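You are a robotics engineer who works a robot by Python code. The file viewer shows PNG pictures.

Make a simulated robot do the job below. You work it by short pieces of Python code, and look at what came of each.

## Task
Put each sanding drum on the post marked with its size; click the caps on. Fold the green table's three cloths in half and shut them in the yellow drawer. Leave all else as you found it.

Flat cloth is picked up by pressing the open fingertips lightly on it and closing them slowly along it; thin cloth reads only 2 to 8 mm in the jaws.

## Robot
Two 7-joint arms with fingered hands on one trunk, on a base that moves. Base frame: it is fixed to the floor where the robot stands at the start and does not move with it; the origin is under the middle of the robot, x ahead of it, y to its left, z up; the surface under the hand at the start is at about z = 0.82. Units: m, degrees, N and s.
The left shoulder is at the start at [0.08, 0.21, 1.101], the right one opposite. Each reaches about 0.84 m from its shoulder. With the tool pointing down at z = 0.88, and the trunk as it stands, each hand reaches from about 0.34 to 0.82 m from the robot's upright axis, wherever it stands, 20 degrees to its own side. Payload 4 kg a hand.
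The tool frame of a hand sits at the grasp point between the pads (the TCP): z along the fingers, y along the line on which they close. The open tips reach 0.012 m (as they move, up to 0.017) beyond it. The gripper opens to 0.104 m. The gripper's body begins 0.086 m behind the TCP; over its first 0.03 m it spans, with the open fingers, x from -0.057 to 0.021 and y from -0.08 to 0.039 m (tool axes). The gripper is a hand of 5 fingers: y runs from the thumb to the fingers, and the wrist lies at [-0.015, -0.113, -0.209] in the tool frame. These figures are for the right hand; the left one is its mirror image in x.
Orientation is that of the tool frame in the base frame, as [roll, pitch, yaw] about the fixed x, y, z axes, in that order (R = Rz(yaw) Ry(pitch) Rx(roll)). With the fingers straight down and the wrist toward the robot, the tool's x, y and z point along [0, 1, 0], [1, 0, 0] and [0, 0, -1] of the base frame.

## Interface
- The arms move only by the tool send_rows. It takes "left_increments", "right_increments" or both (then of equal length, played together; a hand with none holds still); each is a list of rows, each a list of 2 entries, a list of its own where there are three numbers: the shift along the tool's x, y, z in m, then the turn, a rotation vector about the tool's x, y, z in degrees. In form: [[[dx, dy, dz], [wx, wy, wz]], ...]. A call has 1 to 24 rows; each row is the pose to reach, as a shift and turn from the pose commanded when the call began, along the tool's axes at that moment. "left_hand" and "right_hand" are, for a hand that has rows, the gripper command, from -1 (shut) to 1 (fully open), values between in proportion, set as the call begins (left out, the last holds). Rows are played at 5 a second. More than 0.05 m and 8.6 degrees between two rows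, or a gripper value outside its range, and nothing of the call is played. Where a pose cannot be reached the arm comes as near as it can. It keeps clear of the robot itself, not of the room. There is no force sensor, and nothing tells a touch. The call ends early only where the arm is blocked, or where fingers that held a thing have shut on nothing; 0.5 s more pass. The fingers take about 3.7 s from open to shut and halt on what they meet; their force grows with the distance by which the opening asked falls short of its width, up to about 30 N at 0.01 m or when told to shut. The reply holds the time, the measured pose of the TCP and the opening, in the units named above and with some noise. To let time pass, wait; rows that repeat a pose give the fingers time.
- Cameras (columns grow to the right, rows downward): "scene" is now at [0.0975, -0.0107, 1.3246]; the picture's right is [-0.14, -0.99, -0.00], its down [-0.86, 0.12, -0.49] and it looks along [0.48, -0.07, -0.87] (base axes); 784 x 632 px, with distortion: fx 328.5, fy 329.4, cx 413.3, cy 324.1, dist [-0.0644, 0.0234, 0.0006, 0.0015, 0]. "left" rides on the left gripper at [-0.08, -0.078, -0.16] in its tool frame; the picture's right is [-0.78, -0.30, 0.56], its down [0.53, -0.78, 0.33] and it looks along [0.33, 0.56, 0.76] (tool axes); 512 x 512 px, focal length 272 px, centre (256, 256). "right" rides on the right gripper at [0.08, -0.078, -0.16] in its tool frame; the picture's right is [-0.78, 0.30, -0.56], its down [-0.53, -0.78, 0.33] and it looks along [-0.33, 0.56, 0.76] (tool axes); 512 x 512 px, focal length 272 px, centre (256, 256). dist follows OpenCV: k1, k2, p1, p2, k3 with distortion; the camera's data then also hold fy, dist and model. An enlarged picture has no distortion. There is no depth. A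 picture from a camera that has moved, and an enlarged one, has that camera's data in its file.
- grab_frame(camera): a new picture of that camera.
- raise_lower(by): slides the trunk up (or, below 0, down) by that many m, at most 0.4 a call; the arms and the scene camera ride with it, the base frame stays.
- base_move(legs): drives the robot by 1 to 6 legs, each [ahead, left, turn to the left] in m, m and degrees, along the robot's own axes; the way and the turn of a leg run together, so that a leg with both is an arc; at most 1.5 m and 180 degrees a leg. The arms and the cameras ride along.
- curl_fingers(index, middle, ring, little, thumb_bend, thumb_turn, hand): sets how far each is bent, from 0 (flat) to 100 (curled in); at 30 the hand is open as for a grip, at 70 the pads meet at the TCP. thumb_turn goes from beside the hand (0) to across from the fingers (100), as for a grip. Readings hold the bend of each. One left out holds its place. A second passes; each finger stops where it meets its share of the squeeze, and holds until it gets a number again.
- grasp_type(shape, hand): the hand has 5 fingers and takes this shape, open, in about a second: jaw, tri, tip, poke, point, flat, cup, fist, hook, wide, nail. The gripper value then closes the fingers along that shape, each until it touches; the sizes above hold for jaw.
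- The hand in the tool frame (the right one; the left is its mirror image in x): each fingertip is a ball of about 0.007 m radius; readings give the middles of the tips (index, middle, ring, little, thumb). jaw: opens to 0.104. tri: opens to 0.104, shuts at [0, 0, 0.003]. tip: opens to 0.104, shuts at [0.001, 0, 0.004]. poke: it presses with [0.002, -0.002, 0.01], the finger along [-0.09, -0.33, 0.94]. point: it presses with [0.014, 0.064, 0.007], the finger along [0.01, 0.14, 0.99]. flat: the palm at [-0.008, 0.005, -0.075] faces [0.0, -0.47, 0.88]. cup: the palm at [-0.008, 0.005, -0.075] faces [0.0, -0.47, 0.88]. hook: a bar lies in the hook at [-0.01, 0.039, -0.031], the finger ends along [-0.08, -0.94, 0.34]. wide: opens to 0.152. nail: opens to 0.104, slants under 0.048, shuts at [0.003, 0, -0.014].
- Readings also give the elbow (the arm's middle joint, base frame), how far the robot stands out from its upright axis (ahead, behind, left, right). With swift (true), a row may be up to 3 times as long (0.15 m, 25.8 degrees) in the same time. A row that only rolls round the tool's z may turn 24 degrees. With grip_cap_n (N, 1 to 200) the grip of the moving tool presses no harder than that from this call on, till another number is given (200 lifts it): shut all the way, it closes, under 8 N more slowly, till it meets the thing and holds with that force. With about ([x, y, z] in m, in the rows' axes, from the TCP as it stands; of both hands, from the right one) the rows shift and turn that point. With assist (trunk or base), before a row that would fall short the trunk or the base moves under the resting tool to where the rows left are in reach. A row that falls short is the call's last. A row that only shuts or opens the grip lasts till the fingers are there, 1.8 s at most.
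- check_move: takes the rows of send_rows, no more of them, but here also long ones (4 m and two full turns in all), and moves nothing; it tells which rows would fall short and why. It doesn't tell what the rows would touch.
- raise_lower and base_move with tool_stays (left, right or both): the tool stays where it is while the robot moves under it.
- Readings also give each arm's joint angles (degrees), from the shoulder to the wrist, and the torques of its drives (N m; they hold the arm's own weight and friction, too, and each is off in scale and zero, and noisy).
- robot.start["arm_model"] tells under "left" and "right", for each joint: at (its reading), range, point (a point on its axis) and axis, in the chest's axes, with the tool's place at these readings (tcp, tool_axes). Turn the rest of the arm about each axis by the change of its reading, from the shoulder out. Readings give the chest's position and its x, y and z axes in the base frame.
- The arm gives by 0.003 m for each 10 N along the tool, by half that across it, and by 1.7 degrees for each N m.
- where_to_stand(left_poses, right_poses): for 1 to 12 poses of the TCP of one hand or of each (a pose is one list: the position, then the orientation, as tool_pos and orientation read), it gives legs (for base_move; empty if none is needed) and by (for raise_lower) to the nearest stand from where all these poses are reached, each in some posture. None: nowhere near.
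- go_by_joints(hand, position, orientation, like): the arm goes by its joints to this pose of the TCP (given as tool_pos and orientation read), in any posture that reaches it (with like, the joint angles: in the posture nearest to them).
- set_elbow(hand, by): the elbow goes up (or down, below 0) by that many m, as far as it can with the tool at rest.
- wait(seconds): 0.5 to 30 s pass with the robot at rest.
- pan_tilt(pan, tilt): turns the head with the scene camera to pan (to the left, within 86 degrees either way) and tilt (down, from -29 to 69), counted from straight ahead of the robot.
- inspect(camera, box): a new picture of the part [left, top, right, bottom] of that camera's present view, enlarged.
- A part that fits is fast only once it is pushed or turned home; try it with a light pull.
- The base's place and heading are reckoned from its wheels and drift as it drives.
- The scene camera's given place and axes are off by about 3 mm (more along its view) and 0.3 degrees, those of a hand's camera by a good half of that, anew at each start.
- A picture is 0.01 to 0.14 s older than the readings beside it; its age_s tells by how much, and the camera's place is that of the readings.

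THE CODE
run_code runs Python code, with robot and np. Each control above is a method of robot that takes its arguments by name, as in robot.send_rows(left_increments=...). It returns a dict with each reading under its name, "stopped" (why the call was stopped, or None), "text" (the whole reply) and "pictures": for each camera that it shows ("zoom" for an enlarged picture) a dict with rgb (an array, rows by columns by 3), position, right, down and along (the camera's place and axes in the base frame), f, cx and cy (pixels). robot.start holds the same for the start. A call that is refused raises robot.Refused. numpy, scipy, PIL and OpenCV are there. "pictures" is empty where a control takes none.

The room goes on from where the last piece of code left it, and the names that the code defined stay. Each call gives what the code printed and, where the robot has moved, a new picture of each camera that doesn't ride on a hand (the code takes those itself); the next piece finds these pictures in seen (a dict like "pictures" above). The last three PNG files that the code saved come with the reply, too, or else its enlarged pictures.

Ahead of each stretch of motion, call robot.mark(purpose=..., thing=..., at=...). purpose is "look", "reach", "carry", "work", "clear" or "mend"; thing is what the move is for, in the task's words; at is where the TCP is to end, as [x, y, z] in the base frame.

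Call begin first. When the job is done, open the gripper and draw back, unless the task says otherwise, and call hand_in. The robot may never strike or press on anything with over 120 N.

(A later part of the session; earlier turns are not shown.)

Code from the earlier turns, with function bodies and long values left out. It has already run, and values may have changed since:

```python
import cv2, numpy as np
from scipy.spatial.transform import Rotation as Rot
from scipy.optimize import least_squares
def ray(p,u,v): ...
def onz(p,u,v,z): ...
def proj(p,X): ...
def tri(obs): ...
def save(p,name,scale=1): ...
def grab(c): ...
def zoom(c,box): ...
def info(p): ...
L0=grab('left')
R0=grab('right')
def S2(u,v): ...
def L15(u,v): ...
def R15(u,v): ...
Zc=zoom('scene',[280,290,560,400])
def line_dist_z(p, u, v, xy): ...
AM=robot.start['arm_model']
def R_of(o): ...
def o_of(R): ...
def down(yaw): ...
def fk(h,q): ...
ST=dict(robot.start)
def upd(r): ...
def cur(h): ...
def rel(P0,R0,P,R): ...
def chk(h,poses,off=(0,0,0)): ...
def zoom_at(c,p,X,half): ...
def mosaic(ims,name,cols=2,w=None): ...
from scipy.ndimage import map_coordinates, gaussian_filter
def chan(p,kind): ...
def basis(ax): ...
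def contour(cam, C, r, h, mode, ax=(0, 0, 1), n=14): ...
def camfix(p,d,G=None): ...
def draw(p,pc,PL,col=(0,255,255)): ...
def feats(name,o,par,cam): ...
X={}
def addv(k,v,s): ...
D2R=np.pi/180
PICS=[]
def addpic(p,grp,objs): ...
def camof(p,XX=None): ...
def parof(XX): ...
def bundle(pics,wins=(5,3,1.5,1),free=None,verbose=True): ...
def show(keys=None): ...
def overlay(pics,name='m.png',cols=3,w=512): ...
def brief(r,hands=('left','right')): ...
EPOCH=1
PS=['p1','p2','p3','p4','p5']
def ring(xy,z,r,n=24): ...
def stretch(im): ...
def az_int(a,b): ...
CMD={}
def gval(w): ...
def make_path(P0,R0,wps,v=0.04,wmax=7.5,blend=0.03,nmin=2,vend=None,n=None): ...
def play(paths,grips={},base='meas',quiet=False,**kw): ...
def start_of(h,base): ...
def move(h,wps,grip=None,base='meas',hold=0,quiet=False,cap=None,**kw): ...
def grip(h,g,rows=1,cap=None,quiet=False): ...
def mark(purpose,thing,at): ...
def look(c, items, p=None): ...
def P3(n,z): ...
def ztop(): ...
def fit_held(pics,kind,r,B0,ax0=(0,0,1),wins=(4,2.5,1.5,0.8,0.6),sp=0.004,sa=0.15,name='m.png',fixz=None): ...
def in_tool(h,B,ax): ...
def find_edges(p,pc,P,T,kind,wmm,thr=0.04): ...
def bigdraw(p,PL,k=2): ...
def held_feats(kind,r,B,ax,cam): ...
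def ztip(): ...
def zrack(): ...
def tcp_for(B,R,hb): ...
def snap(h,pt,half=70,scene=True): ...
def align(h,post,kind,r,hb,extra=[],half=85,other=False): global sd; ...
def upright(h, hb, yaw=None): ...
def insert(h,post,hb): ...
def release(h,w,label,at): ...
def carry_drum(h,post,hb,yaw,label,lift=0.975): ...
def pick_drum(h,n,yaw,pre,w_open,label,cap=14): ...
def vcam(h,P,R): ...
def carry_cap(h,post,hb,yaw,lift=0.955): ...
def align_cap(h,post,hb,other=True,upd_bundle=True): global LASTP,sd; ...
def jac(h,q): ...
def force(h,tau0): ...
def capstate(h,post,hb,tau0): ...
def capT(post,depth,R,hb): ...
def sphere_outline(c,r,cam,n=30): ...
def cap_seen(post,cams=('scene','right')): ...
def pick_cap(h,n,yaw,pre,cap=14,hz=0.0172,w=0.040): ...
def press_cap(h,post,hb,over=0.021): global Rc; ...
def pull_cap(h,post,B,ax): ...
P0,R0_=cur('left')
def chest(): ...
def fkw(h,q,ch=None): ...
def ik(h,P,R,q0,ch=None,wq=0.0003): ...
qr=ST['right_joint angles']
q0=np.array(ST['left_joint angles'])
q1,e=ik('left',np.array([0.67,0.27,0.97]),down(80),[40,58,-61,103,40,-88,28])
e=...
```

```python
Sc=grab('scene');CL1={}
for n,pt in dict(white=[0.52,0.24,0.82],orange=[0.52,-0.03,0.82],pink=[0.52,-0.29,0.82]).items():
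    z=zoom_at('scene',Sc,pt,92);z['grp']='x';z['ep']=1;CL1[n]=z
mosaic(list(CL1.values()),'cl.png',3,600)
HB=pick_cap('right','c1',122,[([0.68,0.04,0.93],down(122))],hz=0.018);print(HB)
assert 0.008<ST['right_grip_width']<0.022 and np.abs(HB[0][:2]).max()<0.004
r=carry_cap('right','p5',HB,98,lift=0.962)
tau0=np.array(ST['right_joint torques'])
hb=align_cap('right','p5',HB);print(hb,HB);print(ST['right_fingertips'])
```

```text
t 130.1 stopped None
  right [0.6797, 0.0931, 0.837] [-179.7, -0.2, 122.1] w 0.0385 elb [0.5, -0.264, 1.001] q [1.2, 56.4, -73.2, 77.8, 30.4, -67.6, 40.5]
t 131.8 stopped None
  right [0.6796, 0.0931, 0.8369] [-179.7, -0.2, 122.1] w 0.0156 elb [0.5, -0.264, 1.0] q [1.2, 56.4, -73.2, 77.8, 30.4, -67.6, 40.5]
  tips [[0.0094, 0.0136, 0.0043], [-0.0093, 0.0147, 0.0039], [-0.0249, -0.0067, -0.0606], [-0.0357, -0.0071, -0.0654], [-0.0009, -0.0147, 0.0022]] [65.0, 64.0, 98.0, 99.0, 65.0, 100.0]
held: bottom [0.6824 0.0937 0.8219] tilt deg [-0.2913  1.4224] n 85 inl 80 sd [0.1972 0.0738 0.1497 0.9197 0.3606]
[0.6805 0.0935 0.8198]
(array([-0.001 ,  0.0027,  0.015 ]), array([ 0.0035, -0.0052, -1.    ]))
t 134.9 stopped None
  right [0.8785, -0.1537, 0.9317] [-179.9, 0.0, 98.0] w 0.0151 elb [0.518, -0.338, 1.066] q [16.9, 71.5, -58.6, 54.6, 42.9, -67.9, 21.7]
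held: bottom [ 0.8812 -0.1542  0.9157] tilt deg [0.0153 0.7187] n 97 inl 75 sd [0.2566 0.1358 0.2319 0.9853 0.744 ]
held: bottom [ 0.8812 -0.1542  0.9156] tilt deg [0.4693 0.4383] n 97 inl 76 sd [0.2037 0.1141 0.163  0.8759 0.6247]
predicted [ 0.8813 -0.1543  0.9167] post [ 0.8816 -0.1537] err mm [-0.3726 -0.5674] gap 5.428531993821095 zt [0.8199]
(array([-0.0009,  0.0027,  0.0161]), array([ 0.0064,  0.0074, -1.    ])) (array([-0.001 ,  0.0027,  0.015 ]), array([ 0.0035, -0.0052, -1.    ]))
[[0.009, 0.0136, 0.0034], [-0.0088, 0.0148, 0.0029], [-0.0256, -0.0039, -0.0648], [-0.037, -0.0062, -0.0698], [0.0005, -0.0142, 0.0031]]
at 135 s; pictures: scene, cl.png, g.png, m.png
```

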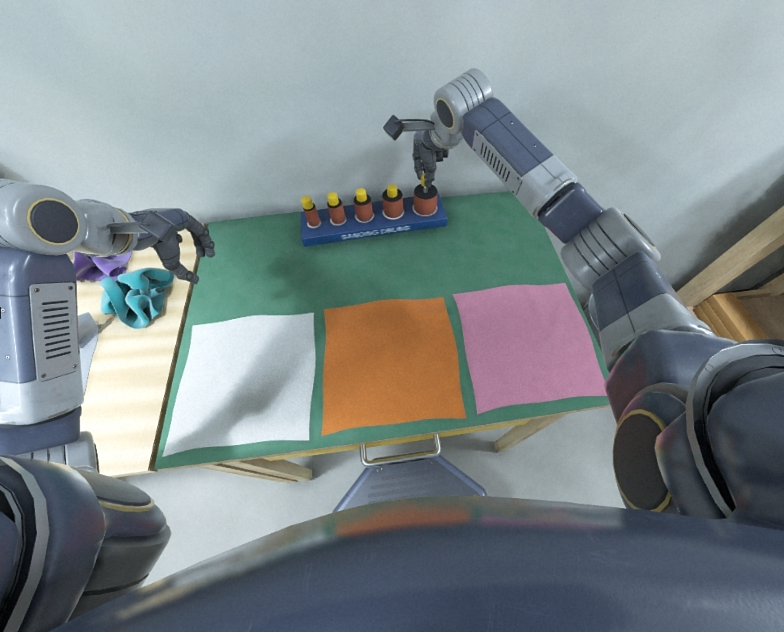

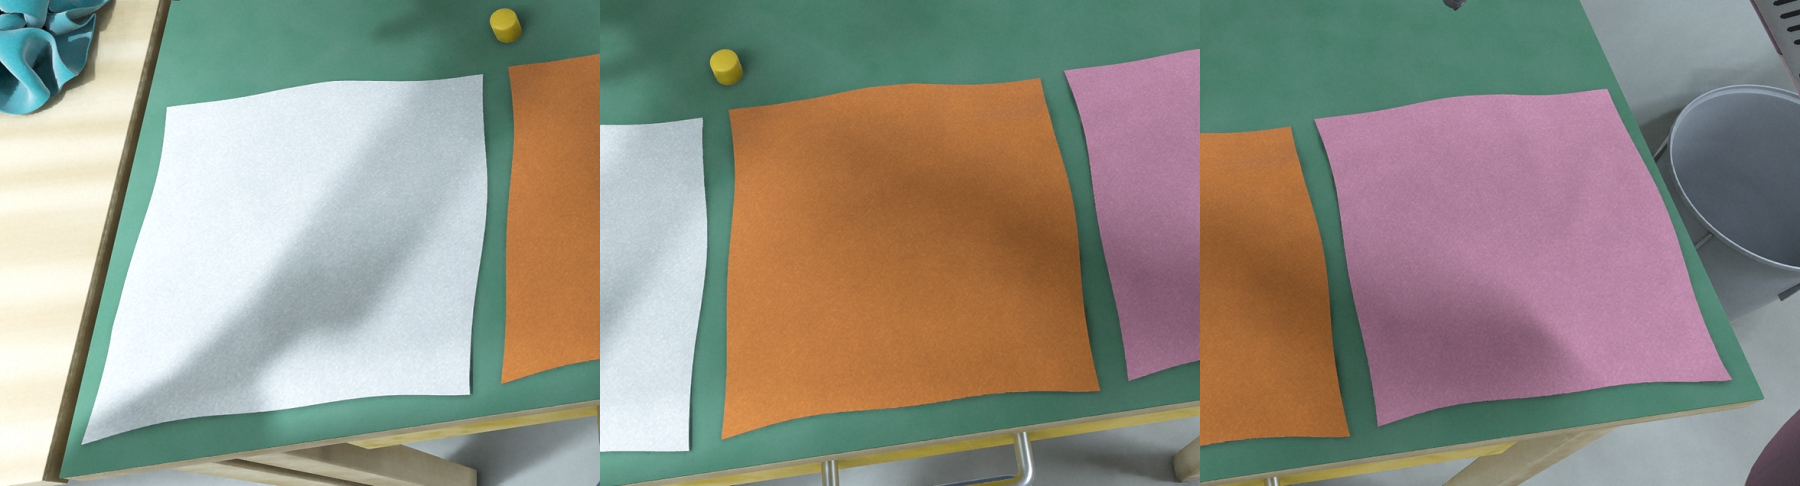

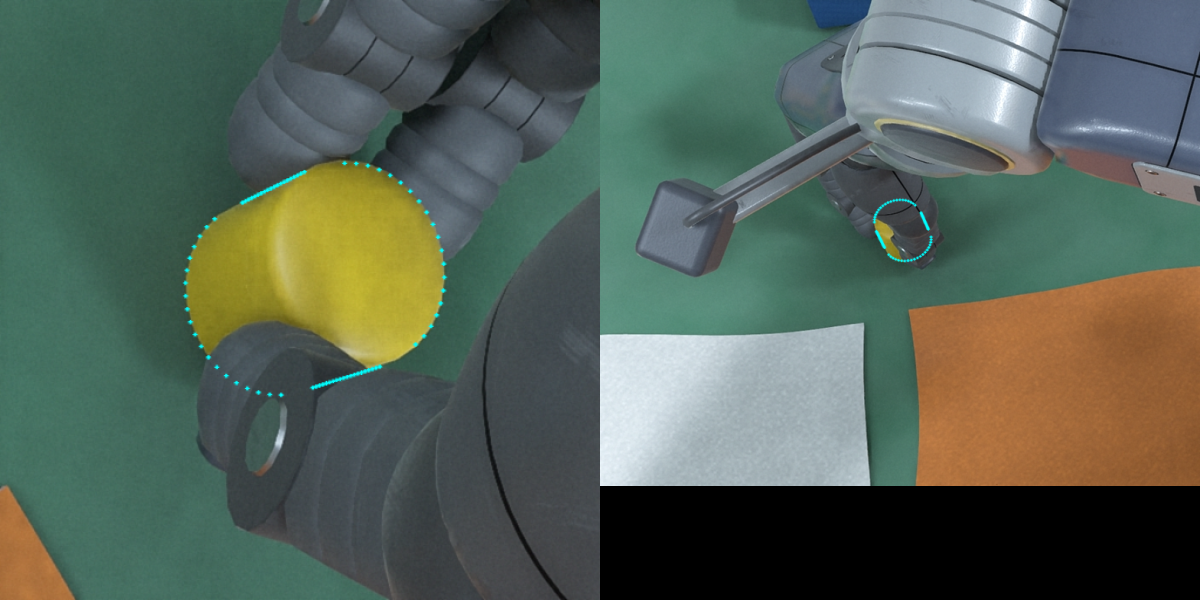

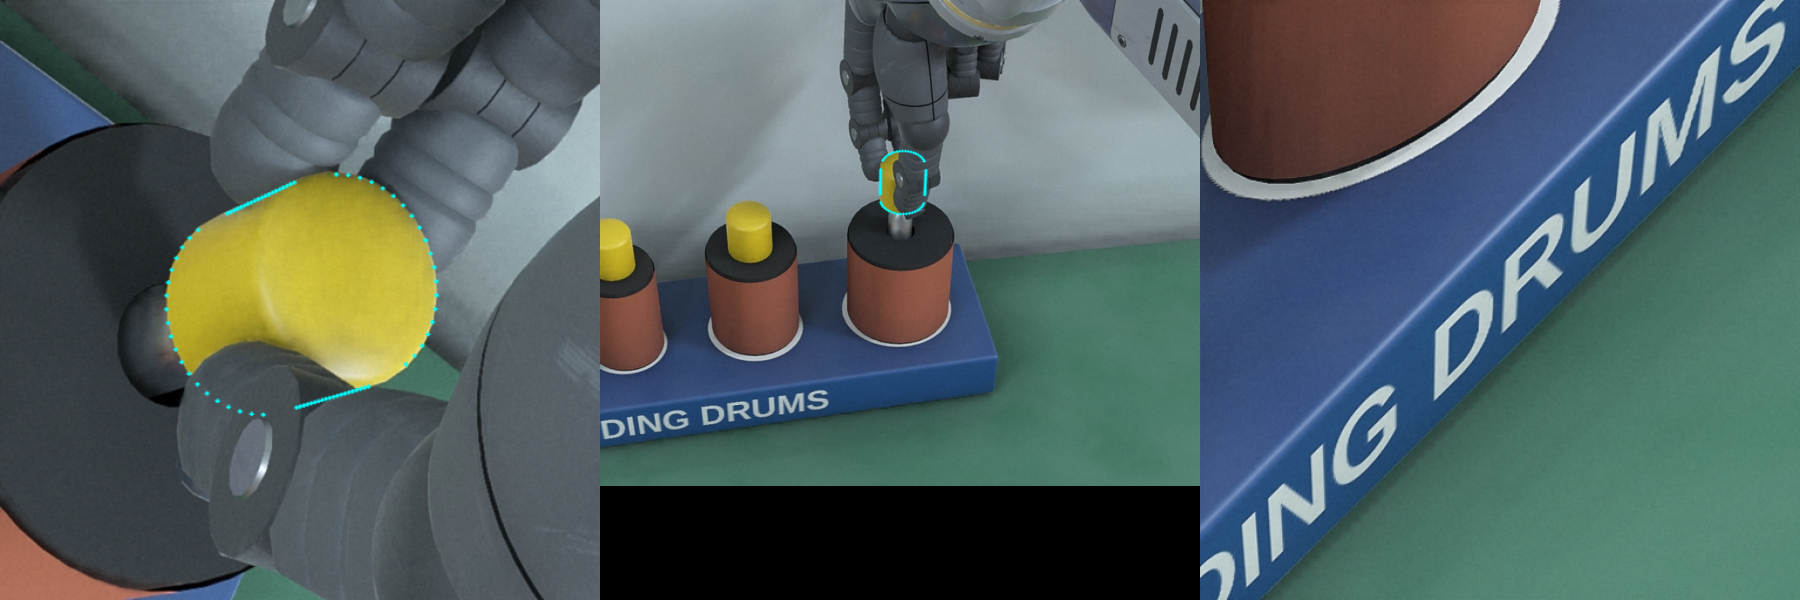

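```python
B,ax=press_cap('right','p5',hb,over=0.022)
if ztip()-B[2]>0.0113: B,ax=pull_cap('right','p5',B,ax)
```

```text
t 137.3 stopped None
  right [0.8788, -0.1521, 0.9116] [179.0, -0.3, 98.1] w 0.013 elb [0.513, -0.337, 1.053] q [17.1, 68.9, -58.9, 54.3, 41.2, -64.5, 21.7]
  cmd-meas mm [-0.0594 -1.1559 -7.3479] F [  3.6  -0.9 -13.5] pred depth 14.622534372136787 tips [[0.0088, 0.0104, 0.0033], [-0.0102, 0.014, 0.003], [0.0023, -0.0119, 0.0022]]
held: bottom [ 0.8812 -0.1536  0.8985] tilt deg [ 1.6388 -1.1358] n 76 inl 64 sd [0.343  0.0997 0.1825 1.4057 0.5296]
  seen depth 11.65104306343534 off [-0.4474  0.0518] in tool [-0.0019  0.0019  0.0131]
t 138.4 stopped None
  right [0.8786, -0.1522, 0.9132] [179.5, -0.3, 98.0] w 0.0122 elb [0.513, -0.337, 1.054] q [17.1, 69.1, -58.7, 54.8, 41.3, -65.6, 21.9]
  cmd-meas mm [ 0.1733 -0.4202  1.4   ] F [ 1.  -2.   2.9] pred depth 10.06900431470581 tips [[0.0087, 0.0119, 0.0041], [-0.0081, 0.0158, 0.0034], [0.0015, -0.0121, 0.0023]]
held: bottom [ 0.8811 -0.1535  0.8986] tilt deg [ 1.8907 -0.9348] n 83 inl 67 sd [0.295  0.085  0.1658 1.1885 0.4454]
  seen depth 11.539729561552692 off [-0.52    0.1146] in tool [-0.0017  0.0021  0.0146]
at 138 s; pictures: scene, m.png
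```

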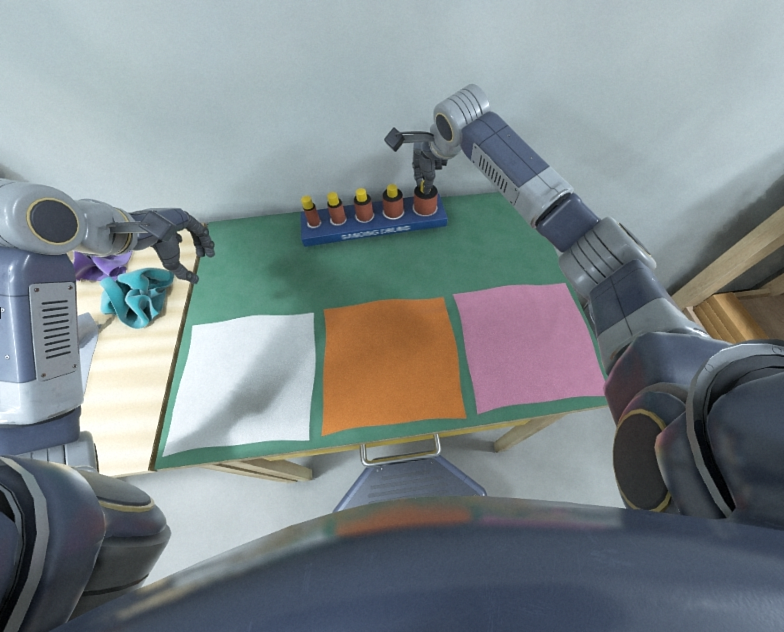

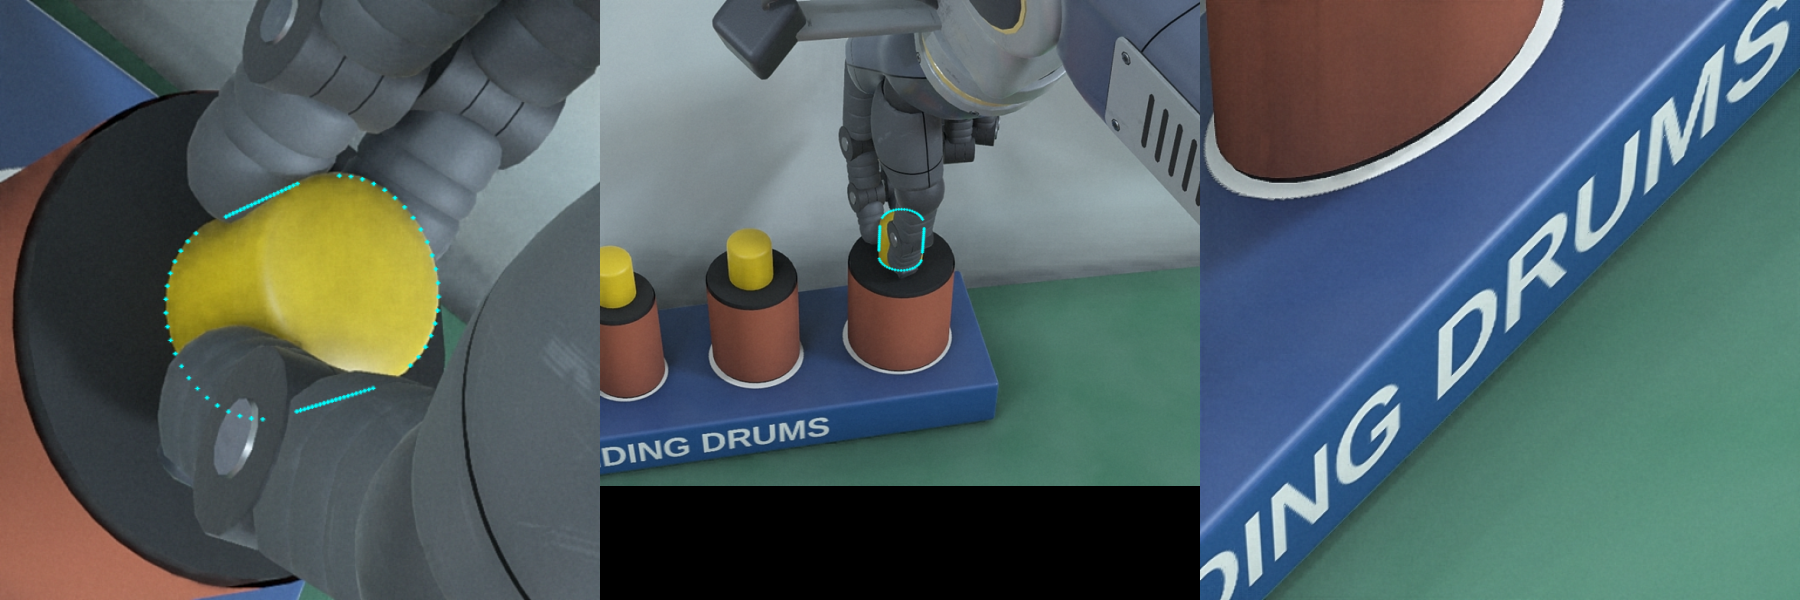

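```python
release('right',0.040,'yellow cap',[0.70,-0.22,0.96])
P0,R0_=cur('right')
move('right',[(P0+[0,0,0.048],R0_),([0.70,-0.22,0.96],down(105))],blend=0.025)
cap_seen('p5')
Sd=grab('scene');zh=zoom_at('scene',Sd,[0.36,-0.03,0.76],53);zh['grp']='x';zh['ep']=1
zr=zoom_at('scene',Sd,[0.875,-0.02,0.88],58)
save(zh,'h.png');save(zr,'s.png')
```

```text
t 142.7 stopped None
  right [0.6988, -0.2198, 0.9606] [179.9, -0.1, 104.9] w 0.0393 elb [0.408, -0.438, 1.006] q [48.0, 58.5, -61.5, 104.2, 46.8, -87.0, 21.0]
held: bottom [ 0.8793 -0.1533  0.8999] tilt deg [ 2.0939 -0.3746] n 160 inl 160 sd [0.327  0.0675 0.2171 0.6078 0.3628]
p5 depth 10.294730576392075 off [-2.2697  0.384 ]
at 143 s; pictures: scene, c.png, h.png, s.png
```

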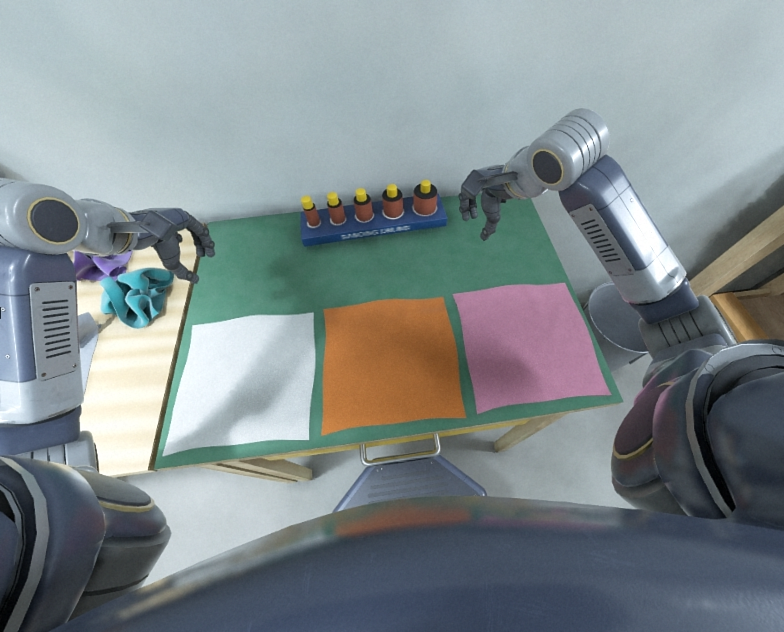

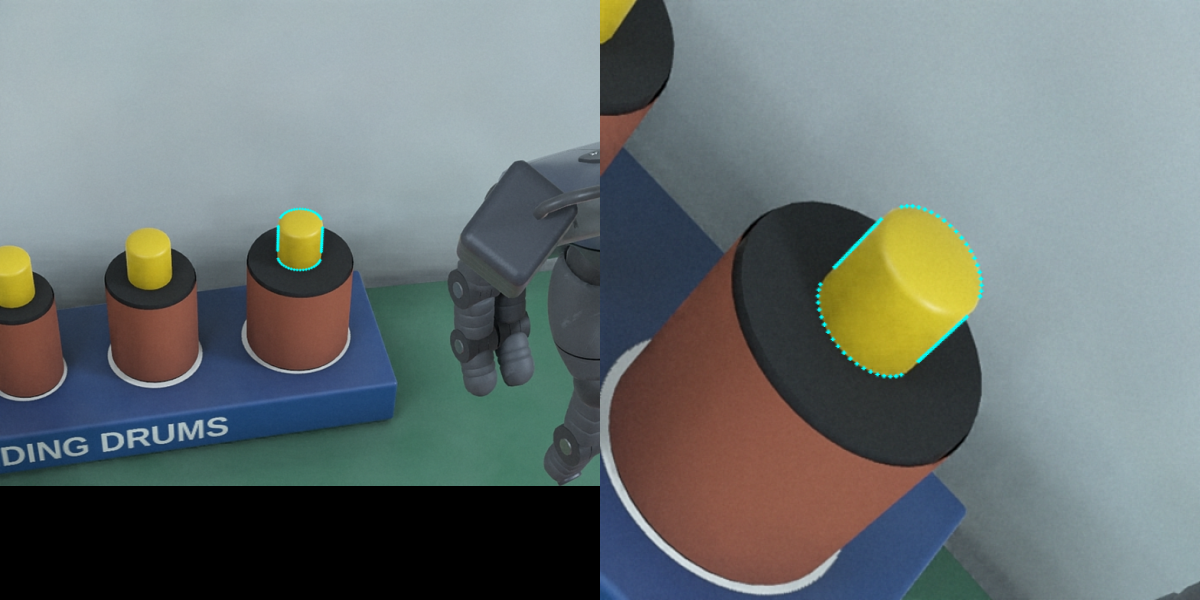

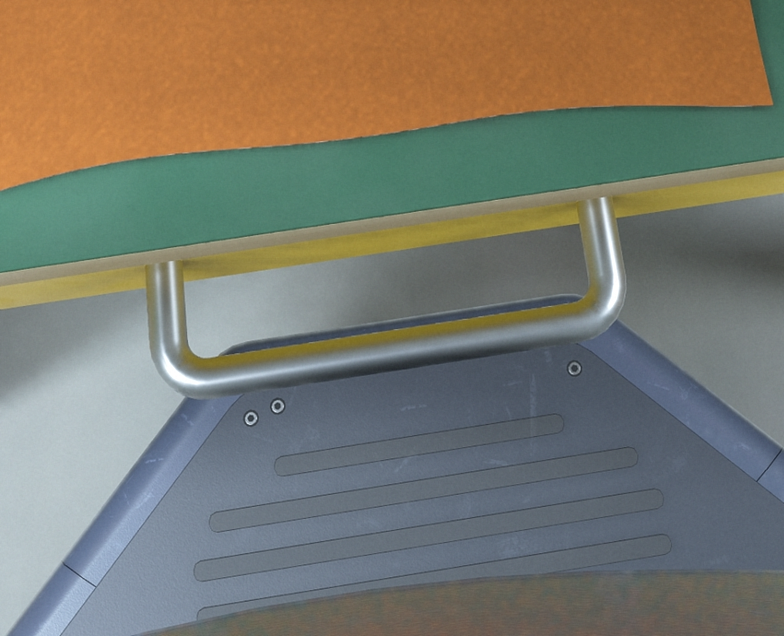

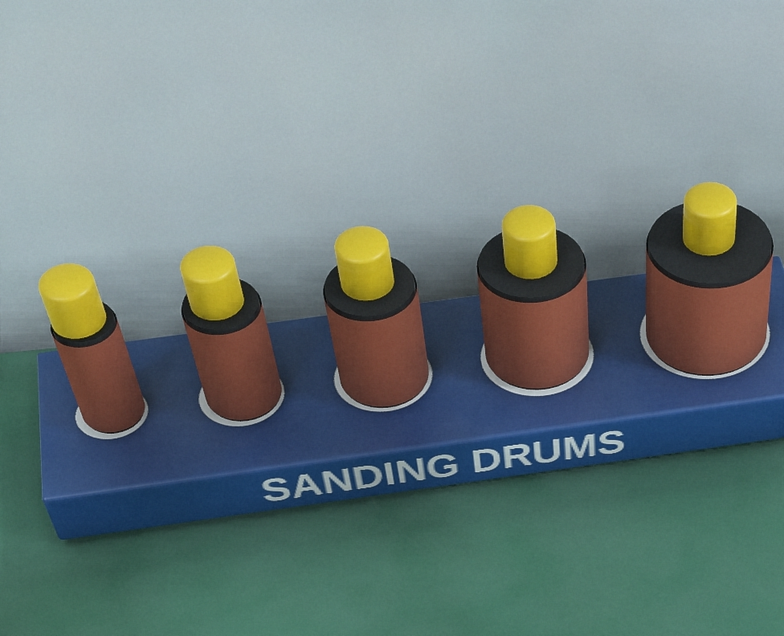

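```python
a=look('right',[(P3('p5',0.88),60,PS),(P3('p4',0.88),60,PS),(P3('p3',0.88),60,PS)])
s=look('scene',[([0.875,0.06,0.88],53,PS),([0.875,-0.11,0.88],53,PS)])
l=look('left',[(P3('p1',0.88),60,PS),(P3('p3',0.88),50,PS)])
sd=bundle(PICS,wins=(1.5,1),verbose=False)
for n in PS:
    print(n)
    B,ax=fit_held(a+s+l,'c',0,P3(n,ztip()-0.0115),sp=0.0001,fixz=0.003,sa=0.003,wins=(2,1,0.6),name=None)
    print('   depth',(ztip()-B[2])*1e3,'off',(B[:2]-X[n][:2])*1e3)
mosaic(a+l,'m.png',3)
```

```text
p1
held: bottom [0.867  0.1094 0.8988] tilt deg [0.0734 0.0419] n 157 inl 156 sd [0.087  0.0331 0.0646 0.2396 0.1671]
   depth 11.63622015937582 off [-0.2748  0.0153]
p2
held: bottom [0.8702 0.0532 0.8986] tilt deg [-0.0204 -0.0705] n 180 inl 157 sd [0.0584 0.038  0.0398 0.1653 0.1868]
   depth 11.852298496697111 off [-0.141   0.0143]
p3
held: bottom [ 0.8735 -0.0089  0.8985] tilt deg [-0.0554 -0.0029] n 325 inl 293 sd [0.0618 0.0294 0.0442 0.1921 0.1406]
   depth 11.922154879730806 off [-0.0427 -0.0041]
p4
held: bottom [ 0.8773 -0.0774  0.8984] tilt deg [ 0.4551 -0.0139] n 333 inl 291 sd [0.1299 0.0305 0.0737 0.4455 0.1351]
   depth 12.02758481406696 off [ 0.0953 -0.0127]
p5
held: bottom [ 0.8813 -0.1535  0.8985] tilt deg [ 0.0412 -0.0214] n 209 inl 168 sd [0.096  0.0374 0.0811 0.1837 0.1523]
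   depth 11.895885050002718 off [-0.0181 -0.0165]
at 143 s; pictures: m.png
```

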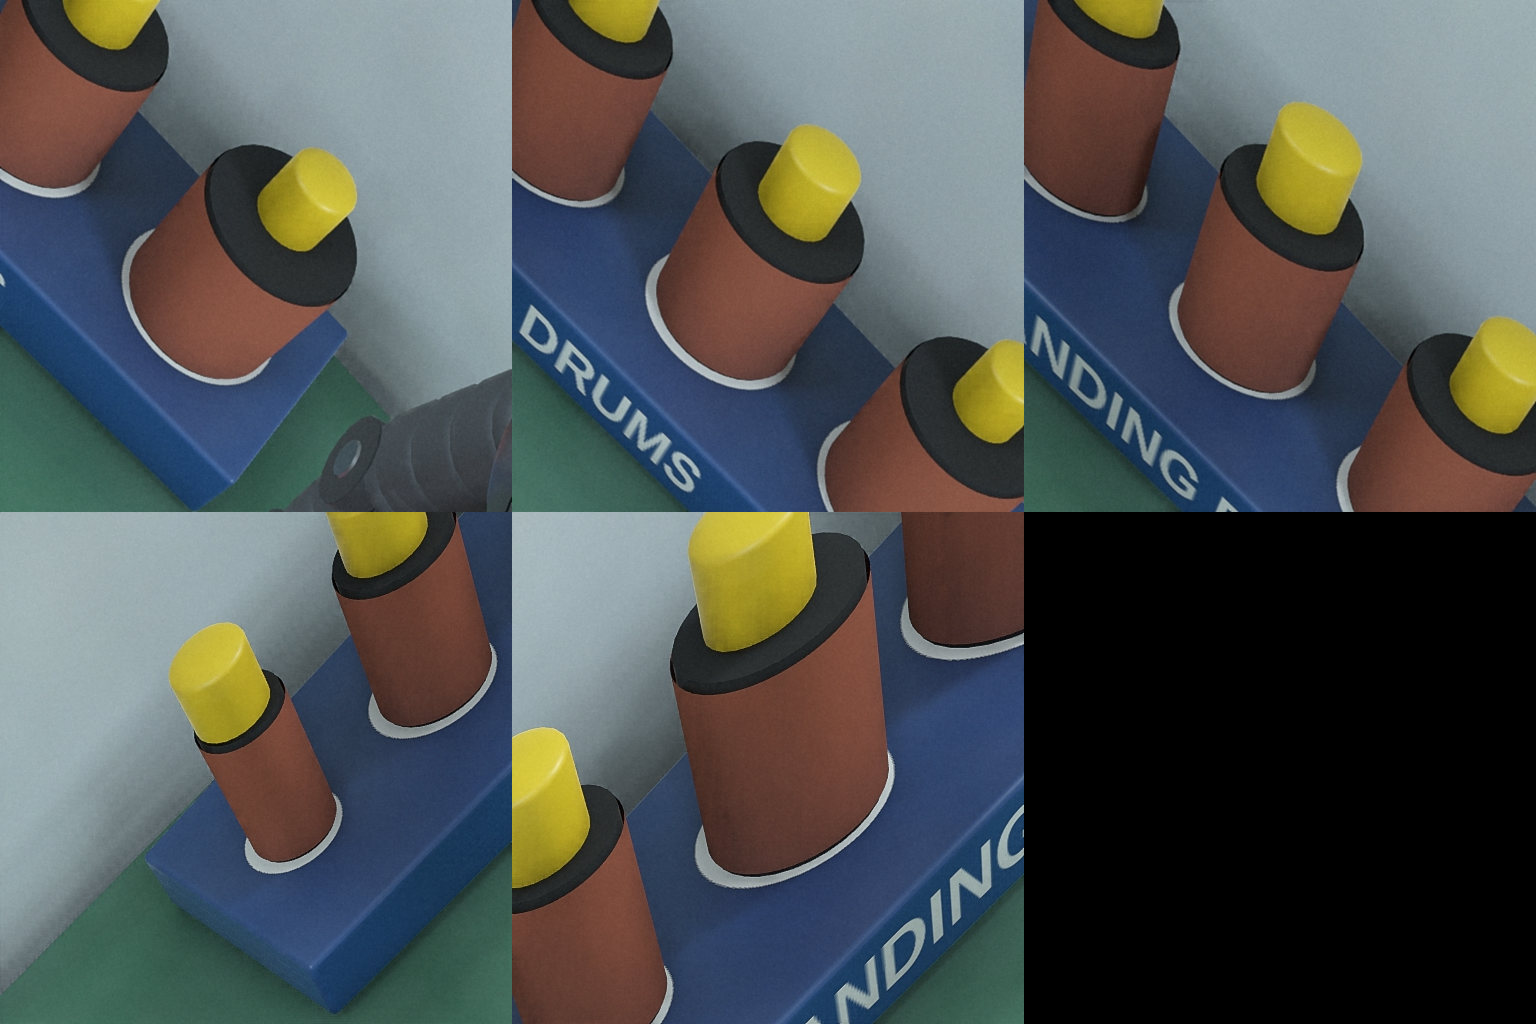

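```python
def tag(p,cam,grp,ep): p['cam']=cam;p['grp']=grp;p['ep']=ep;return camof(p)
cZc=tag(Zc,'scene','0scene',0);cL0=tag(L0,'left','0left',0);cR0=tag(R0,'right','0right',0);czh=camof(zh)
# handle bar: centre line as planes in two views
def plane(p,a,b):
    o,d1=ray(p,*a);_,d2=ray(p,*b);n=np.cross(d1,d2);n/=np.linalg.norm(n);return n,n@o
pl=[plane(czh,(250,371),(550,327)),plane(cZc,(280,353),(410,336))]
for y in (0.02,-0.03,-0.08):
    A=np.array([[n[0],n[2]] for n,c in pl]);b=np.array([c-n[1]*y for n,c in pl]);print('bar',y,np.linalg.solve(A,b))
print('legs',onz(czh,166,300,0.757),onz(czh,602,240,0.757),'bar dia',np.linalg.norm(onz(czh,147,300,0.757)-onz(czh,186,297,0.757)))
pl=[plane(czh,(10,307),(770,196)),plane(cZc,(100,354),(670,280))]
for y in (0.1,-0.15):
    A=np.array([[n[0],n[2]] for n,c in pl]);b=np.array([c-n[1]*y for n,c in pl]);print('front bottom edge',y,np.linalg.solve(A,b))
print('table edge',onz(czh,10,271,X['zt'][0]),onz(czh,770,160,X['zt'][0]))
o,d=ray(cZc,705,231);print('front top right',o+d*(0.378-o[0])/d[0])
def cloth_mask(im,name):
    f=gaussian_filter(im.astype(np.float32),(1,1,0));R,G,B=f[...,0],f[...,1],f[...,2];s=R+G+B+1
    if name=='orange': m=((R-B)/s>0.2)&((R-G)/s>0.09)
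    elif name=='pink': m=((R-G)/s>0.04)&((B-G)/s>0.02)
    else: m=(np.minimum(R,B)>125)&(np.abs(G-(R+B)/2)/s<0.02)&((B-R)/s>-0.005)
    return m.astype(np.uint8)
def outline(p,name,seed,z):
    pc=camof(p);m=cloth_mask(p['rgb'],name);m=cv2.morphologyEx(m,cv2.MORPH_OPEN,np.ones((3,3)))
    n,lab=cv2.connectedComponents(m);u,v=proj(pc,seed)[0].astype(int)
    c=max(cv2.findContours((lab==lab[v,u]).astype(np.uint8),cv2.RETR_EXTERNAL,cv2.CHAIN_APPROX_NONE)[0],key=len)[:,0,:]
    return np.array([onz(pc,a+.5,b+.5,z) for a,b in c])
def corners(O):
    return {k:O[np.argmax(O[:,:2]@np.array(d))][:2] for k,d in dict(fl=(1,1),fr=(1,-1),nl=(-1,1),nr=(-1,-1)).items()}
CO={}
for n,pt in dict(white=[0.52,0.24,0.82],orange=[0.52,-0.03,0.82],pink=[0.52,-0.29,0.82]).items():
    O=outline(CL1[n],n,pt,X['zt'][0]+0.002);CO[n]=O;c=corners(O);M=cv2.moments((O[:,:2]*1000).astype(np.float32))
    mid=O[np.abs(O[:,0]-M['m10']/M['m00']/1e3)<0.01]
    print(n,c,'centroid',M['m10']/M['m00'],M['m01']/M['m00'],'side',np.sqrt(M['m00']),'mid edges y',mid[:,1].min(),mid[:,1].max())
```

```text
bar 0.02 [0.3457 0.7479]
bar -0.03 [0.3454 0.7488]
bar -0.08 [0.3451 0.7497]
legs [0.3688 0.0398 0.757 ] [ 0.3676 -0.0988  0.757 ] bar dia 0.012202353138252664
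front bottom edge 0.1 [0.3818 0.7061]
front bottom edge -0.15 [0.3812 0.7092]
table edge [0.3729 0.0755 0.8202] [ 0.373  -0.1454  0.8202]
front top right [ 0.378  -0.2828  0.7884]
white {'fl': array([0.6424, 0.3617]), 'fr': array([0.6383, 0.1149]), 'nl': array([0.3915, 0.3687]), 'nr': array([0.3884, 0.1209])} centroid 519.0157860384859 238.95394667628543 side 247.92720415155833 mid edges y 0.11051839469313049 0.3642081448342203
orange {'fl': array([0.6429, 0.0923]), 'fr': array([ 0.6378, -0.1548]), 'nl': array([0.3923, 0.0991]), 'nr': array([ 0.3887, -0.1485])} centroid 519.5543118828156 -30.70254456687021 side 247.8328732576611 mid edges y -0.15918613596602366 0.09439884873270665
pink {'fl': array([ 0.6434, -0.1774]), 'fr': array([ 0.6396, -0.4241]), 'nl': array([ 0.3927, -0.1702]), 'nr': array([ 0.3899, -0.4195])} centroid 520.1591731864854 -300.3264190453788 side 248.18072050387545 mid edges y -0.4290556807624883 -0.17479719685922762
at 143 s; pictures: none, as the robot has not moved
```

```python
def tilt(a,yaw=90,roll=0):
    # tool leaning: fingers point forward by a degrees from straight down; roll about the heading
    return Rot.from_euler('z',yaw-90,degrees=True).as_matrix()@Rot.from_euler('x',roll,degrees=True).as_matrix()@Rot.from_euler('y',-a,degrees=True).as_matrix()@down(90)
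print(tilt(65))
c0,A0=chest()
for bx,by,bz in ((-0.18,0.19,1.17),(-0.20,0.20,1.12)):
    off=np.array([bx,by,bz])-c0
    print('--- stand',bx,by,bz)
    poses=[([0.29,-0.03,0.78],tilt(65)),([0.349,-0.03,0.747],tilt(65)),([0.25,-0.03,0.747],tilt(60)),([0.15,-0.03,0.747],tilt(52)),([0.08,-0.03,0.747],tilt(48))]
    print(chk('right',poses,off)['text'])
    q=np.array(ST['right_joint angles'])
    for P,R in poses+[([0.517,0.135,0.833],down(102)),([0.33,-0.04,0.87],down(102)),([0.2,-0.04,0.745],down(102))]:
        q,e=ik('right',np.array(P),R,q,(c0+off,A0));pts=fkw('right',q,(c0+off,A0))[2];print(P,q.round(),round(e,3),'elbow',pts[3]-[bx,by,0],'wrist',pts[5]-[bx,by,0])
```

```text
[[ 0.      0.4226  0.9063]
 [ 1.     -0.     -0.    ]
 [ 0.      0.9063 -0.4226]]
--- stand -0.18 0.19 1.17
every row is in reach
right fingertips at the last pose, as now bent (base frame): [[0.458, -0.24, 0.765], [0.458, -0.258, 0.765], [0.392, -0.274, 0.78], [0.385, -0.285, 0.783], [0.42, -0.249, 0.725]]
[0.29, -0.03, 0.78] [ 18. -19.  -5.  80. -20.  42.  16.] 0.002 elbow [-0.0335 -0.1756  0.8931] wrist [ 0.2325 -0.2346  0.7659]
[0.349, -0.03, 0.747] [ 17.  -6.  -9.  64. -12.  44.  10.] 0.0 elbow [ 0.0288 -0.1972  0.874 ] wrist [ 0.2914 -0.235   0.7327]
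[0.25, -0.03, 0.747] [ 13. -24.  -0.  80. -18.  43.  15.] 0.0 elbow [-0.061  -0.1784  0.9055] wrist [ 0.1921 -0.2349  0.7534]
[0.15, -0.03, 0.747] [ 10. -43.   5.  93. -20.  42.  18.] 0.0 elbow [-0.1381 -0.1709  0.9648] wrist [ 0.0953 -0.2349  0.7864]
[0.08, -0.03, 0.747] [  9. -55.   7.  96. -19.  46.  18.] 0.0 elbow [-0.1744 -0.1645  1.013 ] wrist [ 0.0286 -0.2349  0.8027]
[0.517, 0.135, 0.833] [-14.  54.   2.  45.  -2. -62.   0.] 0.001 elbow [ 0.3018 -0.1547  0.9772] wrist [ 0.5889 -0.0932  1.0421]
[0.33, -0.04, 0.87] [  2.  23.  11. 103.  10. -92. -21.] 0.0 elbow [ 0.1787 -0.2087  0.8871] wrist [ 0.4022 -0.2682  1.0792]
[0.2, -0.04, 0.745] [  4. -14.  10. 113.  19. -67. -28.] 0.0 elbow [-0.0117 -0.1993  0.8835] wrist [ 0.2723 -0.2682  0.9543]
--- stand -0.2 0.2 1.12
every row is in reach
right fingertips at the last pose, as now bent (base frame): [[0.478, -0.25, 0.815], [0.478, -0.268, 0.815], [0.412, -0.284, 0.83], [0.405, -0.295, 0.833], [0.441, -0.259, 0.775]]
[0.29, -0.03, 0.78] [ 15. -18.  -2.  90. -24.  33.  22.] 0.002 elbow [-0.0313 -0.1806  0.8417] wrist [ 0.2524 -0.2445  0.7658]
[0.349, -0.03, 0.747] [ 15.  -6.  -6.  74. -17.  35.  16.] 0.0 elbow [ 0.0289 -0.198   0.8239] wrist [ 0.3114 -0.245   0.7327]
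[0.25, -0.03, 0.747] [ 10. -25.   2.  91. -22.  33.  22.] 0.0 elbow [-0.0635 -0.183   0.8563] wrist [ 0.2121 -0.2449  0.7534]
[0.15, -0.03, 0.747] [  8. -45.   7. 104. -23.  33.  24.] 0.0 elbow [-0.1448 -0.177   0.921 ] wrist [ 0.1153 -0.2449  0.7864]
[0.08, -0.03, 0.747] [  9. -58.   9. 108. -23.  39.  24.] 0.0 elbow [-0.1832 -0.1666  0.9774] wrist [ 0.0486 -0.2449  0.8027]
[0.517, 0.135, 0.833] [-13.  61.   4.  41.  -2. -65.  -2.] 0.001 elbow [ 0.3243 -0.1516  0.9579] wrist [ 0.6089 -0.1032  1.0421]
[0.33, -0.04, 0.87] [   2.   34.   12.  100.    9. -100.  -22.] 0.0 elbow [ 0.2281 -0.2104  0.8599] wrist [ 0.4222 -0.2782  1.0792]
[0.2, -0.04, 0.745] [  4.  -5.  13. 117.  18. -79. -27.] 0.0 elbow [ 0.0328 -0.2016  0.8232] wrist [ 0.2923 -0.2782  0.9543]
at 143 s; pictures: scene
```

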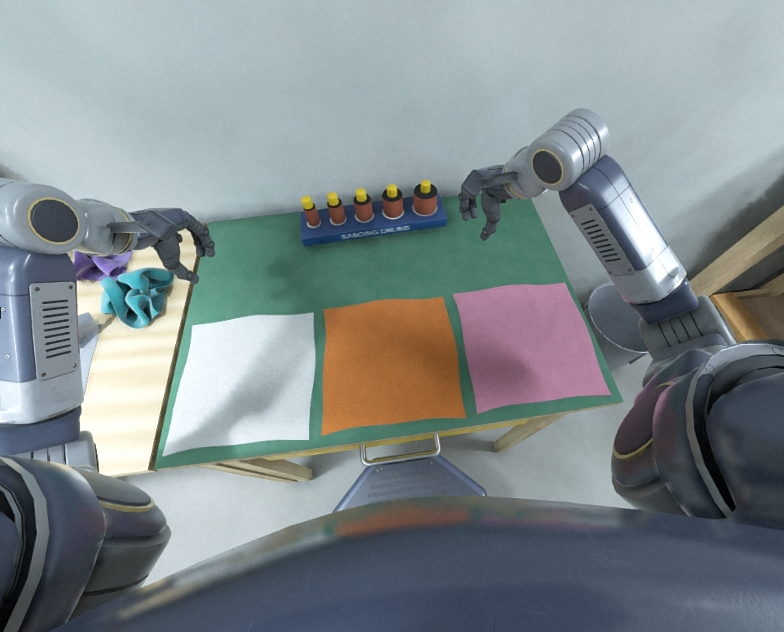

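```python
mark('look','floor behind the robot',cur('right')[0])
r=upd(robot.pan_tilt(pan=86,tilt=45));p=grab('scene')
pts=[[x,y,0] for x in np.arange(-0.5,0.11,0.05) for y in (-0.1,0.2,0.5)]
pts=[q for q in pts if (np.array(q)-p['position'])@p['along']>0.3]
save(draw(p,p,[np.array(pts)],(255,0,0)),'s.png',1.5)
```

```text
at 145 s; pictures: scene, s.png
```

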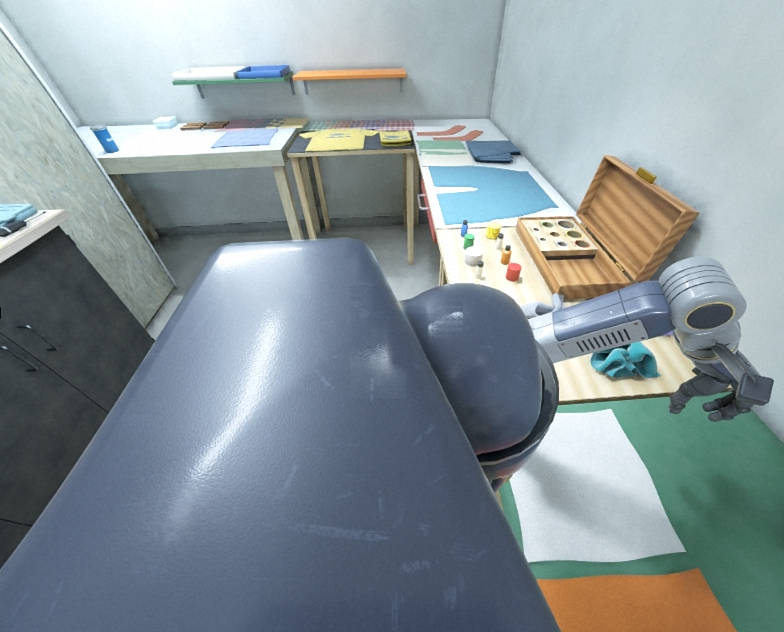

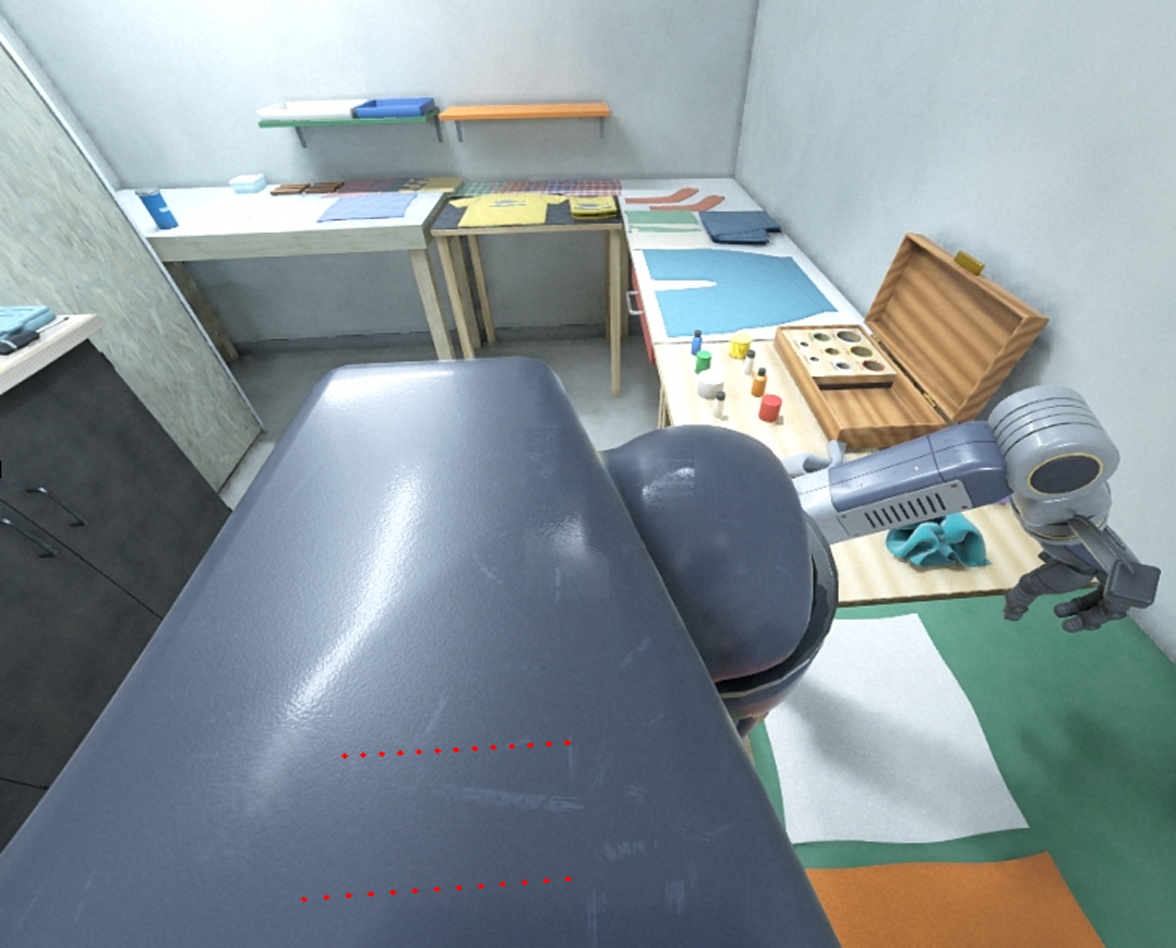

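```python
PB=p
print('wardrobe foot',onz(p,175,288,0),onz(p,147,325,0))
for z in (0.75,0.85,0.95,1.05): print(z,'counter corner',onz(p,66,211,z),onz(p,0,247,z))
zb=zoom('scene',[0,180,260,560]);save(np.clip(zb['rgb'].astype(float)*1.8,0,255).astype(np.uint8),'s.png')
```

```text
wardrobe foot [-1.3544  1.9559  0.    ] [-1.3696  1.5853  0.    ]
0.75 counter corner [-1.3299  1.5968  0.75  ] [-1.3594  1.2764  0.75  ]
0.85 counter corner [-1.0977  1.3643  0.85  ] [-1.1227  1.0922  0.85  ]
0.95 counter corner [-0.8655  1.1318  0.95  ] [-0.8861  0.9079  0.95  ]
1.05 counter corner [-0.6332  0.8993  1.05  ] [-0.6494  0.7236  1.05  ]
at 145 s; pictures: s.png
```

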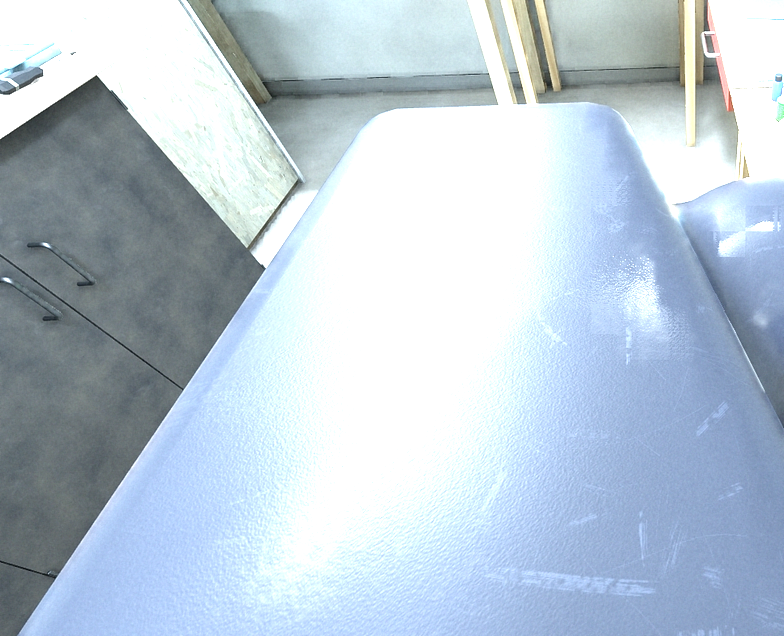

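```python
mark('reach','yellow drawer',[0.349,-0.03,0.747])
r=upd(robot.pan_tilt(pan=0,tilt=56))
r=robot.base_move(legs=[[-0.356,0.22,0]]);brief(r);CMD.clear();print(r['chest position'],r['chest axes'],r['robot x, y, heading'])
```

```text
t 149.8 stopped None
  left [0.3162, 0.4837, 0.9701] [179.8, -0.1, 79.8] w 0.04 elb [-0.002, 0.607, 0.98] q [61.8, 53.0, -52.6, 106.4, 49.6, -92.5, 7.0]
  right [0.3424, -0.0065, 0.961] [179.9, -0.1, 104.6] w 0.0393 elb [0.051, -0.223, 1.006] q [48.0, 58.5, -61.5, 104.2, 46.9, -87.0, 21.0]
[-0.1787, 0.187, 1.1705] [[1.0, -0.0064, -0.002], [0.0064, 1.0, -0.0006], [0.002, 0.0005, 1.0]] [-0.1799, 0.186, -0.3]
at 150 s; pictures: scene
```

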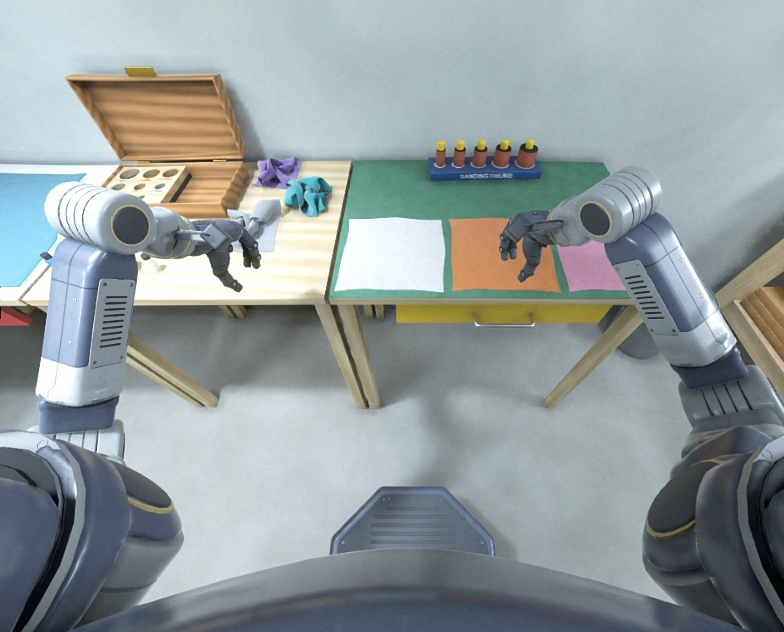

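```python
_chan0=chan
def chan(p,kind):
    if kind=='grn':
        if '_chgrn' not in p:
            im=gaussian_filter(p['rgb'].astype(np.float32),(0.7,0.7,0));R,G,B=im[...,0],im[...,1],im[...,2]
            p['_chgrn']=np.clip((G-R)/(R+G+B+30)/0.1,0,1)
        return p['_chgrn']
    return _chan0(p,kind)
_feats0=feats
addv('tn',[0.373,0.373],0.01);addv('tl',[0.378,0.378],0.01);addv('tr',[-0.434,-0.436],0.01)
def feats(name,o,par,cam):
    z=par['zt']
    if name=='tn':
        s=np.linspace(0.02,0.98,60);P=np.stack([o[0]+(o[1]-o[0])*s,-0.434+0.81*s,np.full(60,z)],1);return [(P,np.tile([0,-1.,0],(60,1)),'grn')]
    if name in('tl','tr'):
        s=np.linspace(0.03,0.97,40);P=np.stack([0.373+0.565*s,o[0]+(o[1]-o[0])*s,np.full(40,z)],1);return [(P,np.tile([-1. if name=='tl' else 1.,0,0],(40,1)),'grn')]
    if name[0]=='k':
        c=X['p'+name[1]];return [contour(cam,[c[0],c[1],z+par['hr']+0.0501],par['rc'],par['hc'],'solid',n=10)+('yel',)]
    return _feats0(name,o,par,cam)
KS=['k%d'%i for i in range(1,6)]
for k in KS: addv(k,[0],1)
for n,z in CL1.items(): addpic(z,'cl1',['tn','tl','tr'])
sd=bundle(list(CL1.values()),wins=(5,3,1.5),free=['tn','tl','tr']);show(['tn','tl','tr'])
def new_epoch(first=True):
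    global EPOCH,sd
    prev=X.get('ep%d'%EPOCH,np.zeros(6));EPOCH+=1
    addv('ep%d'%EPOCH,prev*[1,1,0,0,0,1],[.01,.01,.0003,.03*D2R,.03*D2R,1*D2R])
def localize(views,wins=(14,8,4,2,1)):
    global sd
    ps=grab('scene');pics=look('scene',views,ps)
    sd=bundle(pics,wins=wins,free=['ep%d'%EPOCH],verbose=False);show(['ep%d'%EPOCH]);return pics
new_epoch()
pics=localize([([0.875,-0.02,0.88],53,PS+KS),([0.5,0.25,0.82],70,['tn','tl']),([0.38,-0.05,0.79],60,['tn'])])
overlay(pics,w=600)
```

```text
win 5 n 132 med |r| mm 0.08124365389038045
win 3 n 135 med |r| mm 0.07163422459454279
win 1.5 n 135 med |r| mm 0.06705526904298681
tn [373.668  372.2111] +- [0.15 0.15]
tl [380.4739 381.457 ] +- [0.24 0.43]
tr [-438.906  -437.4184] +- [0.27 0.5 ]
ep2 [-2.0479  6.4409 -0.0103  0.1784  1.3091  3.8372] +- [0.16 0.22 0.23 0.37 0.27 0.38]
at 150 s; pictures: m.png
```

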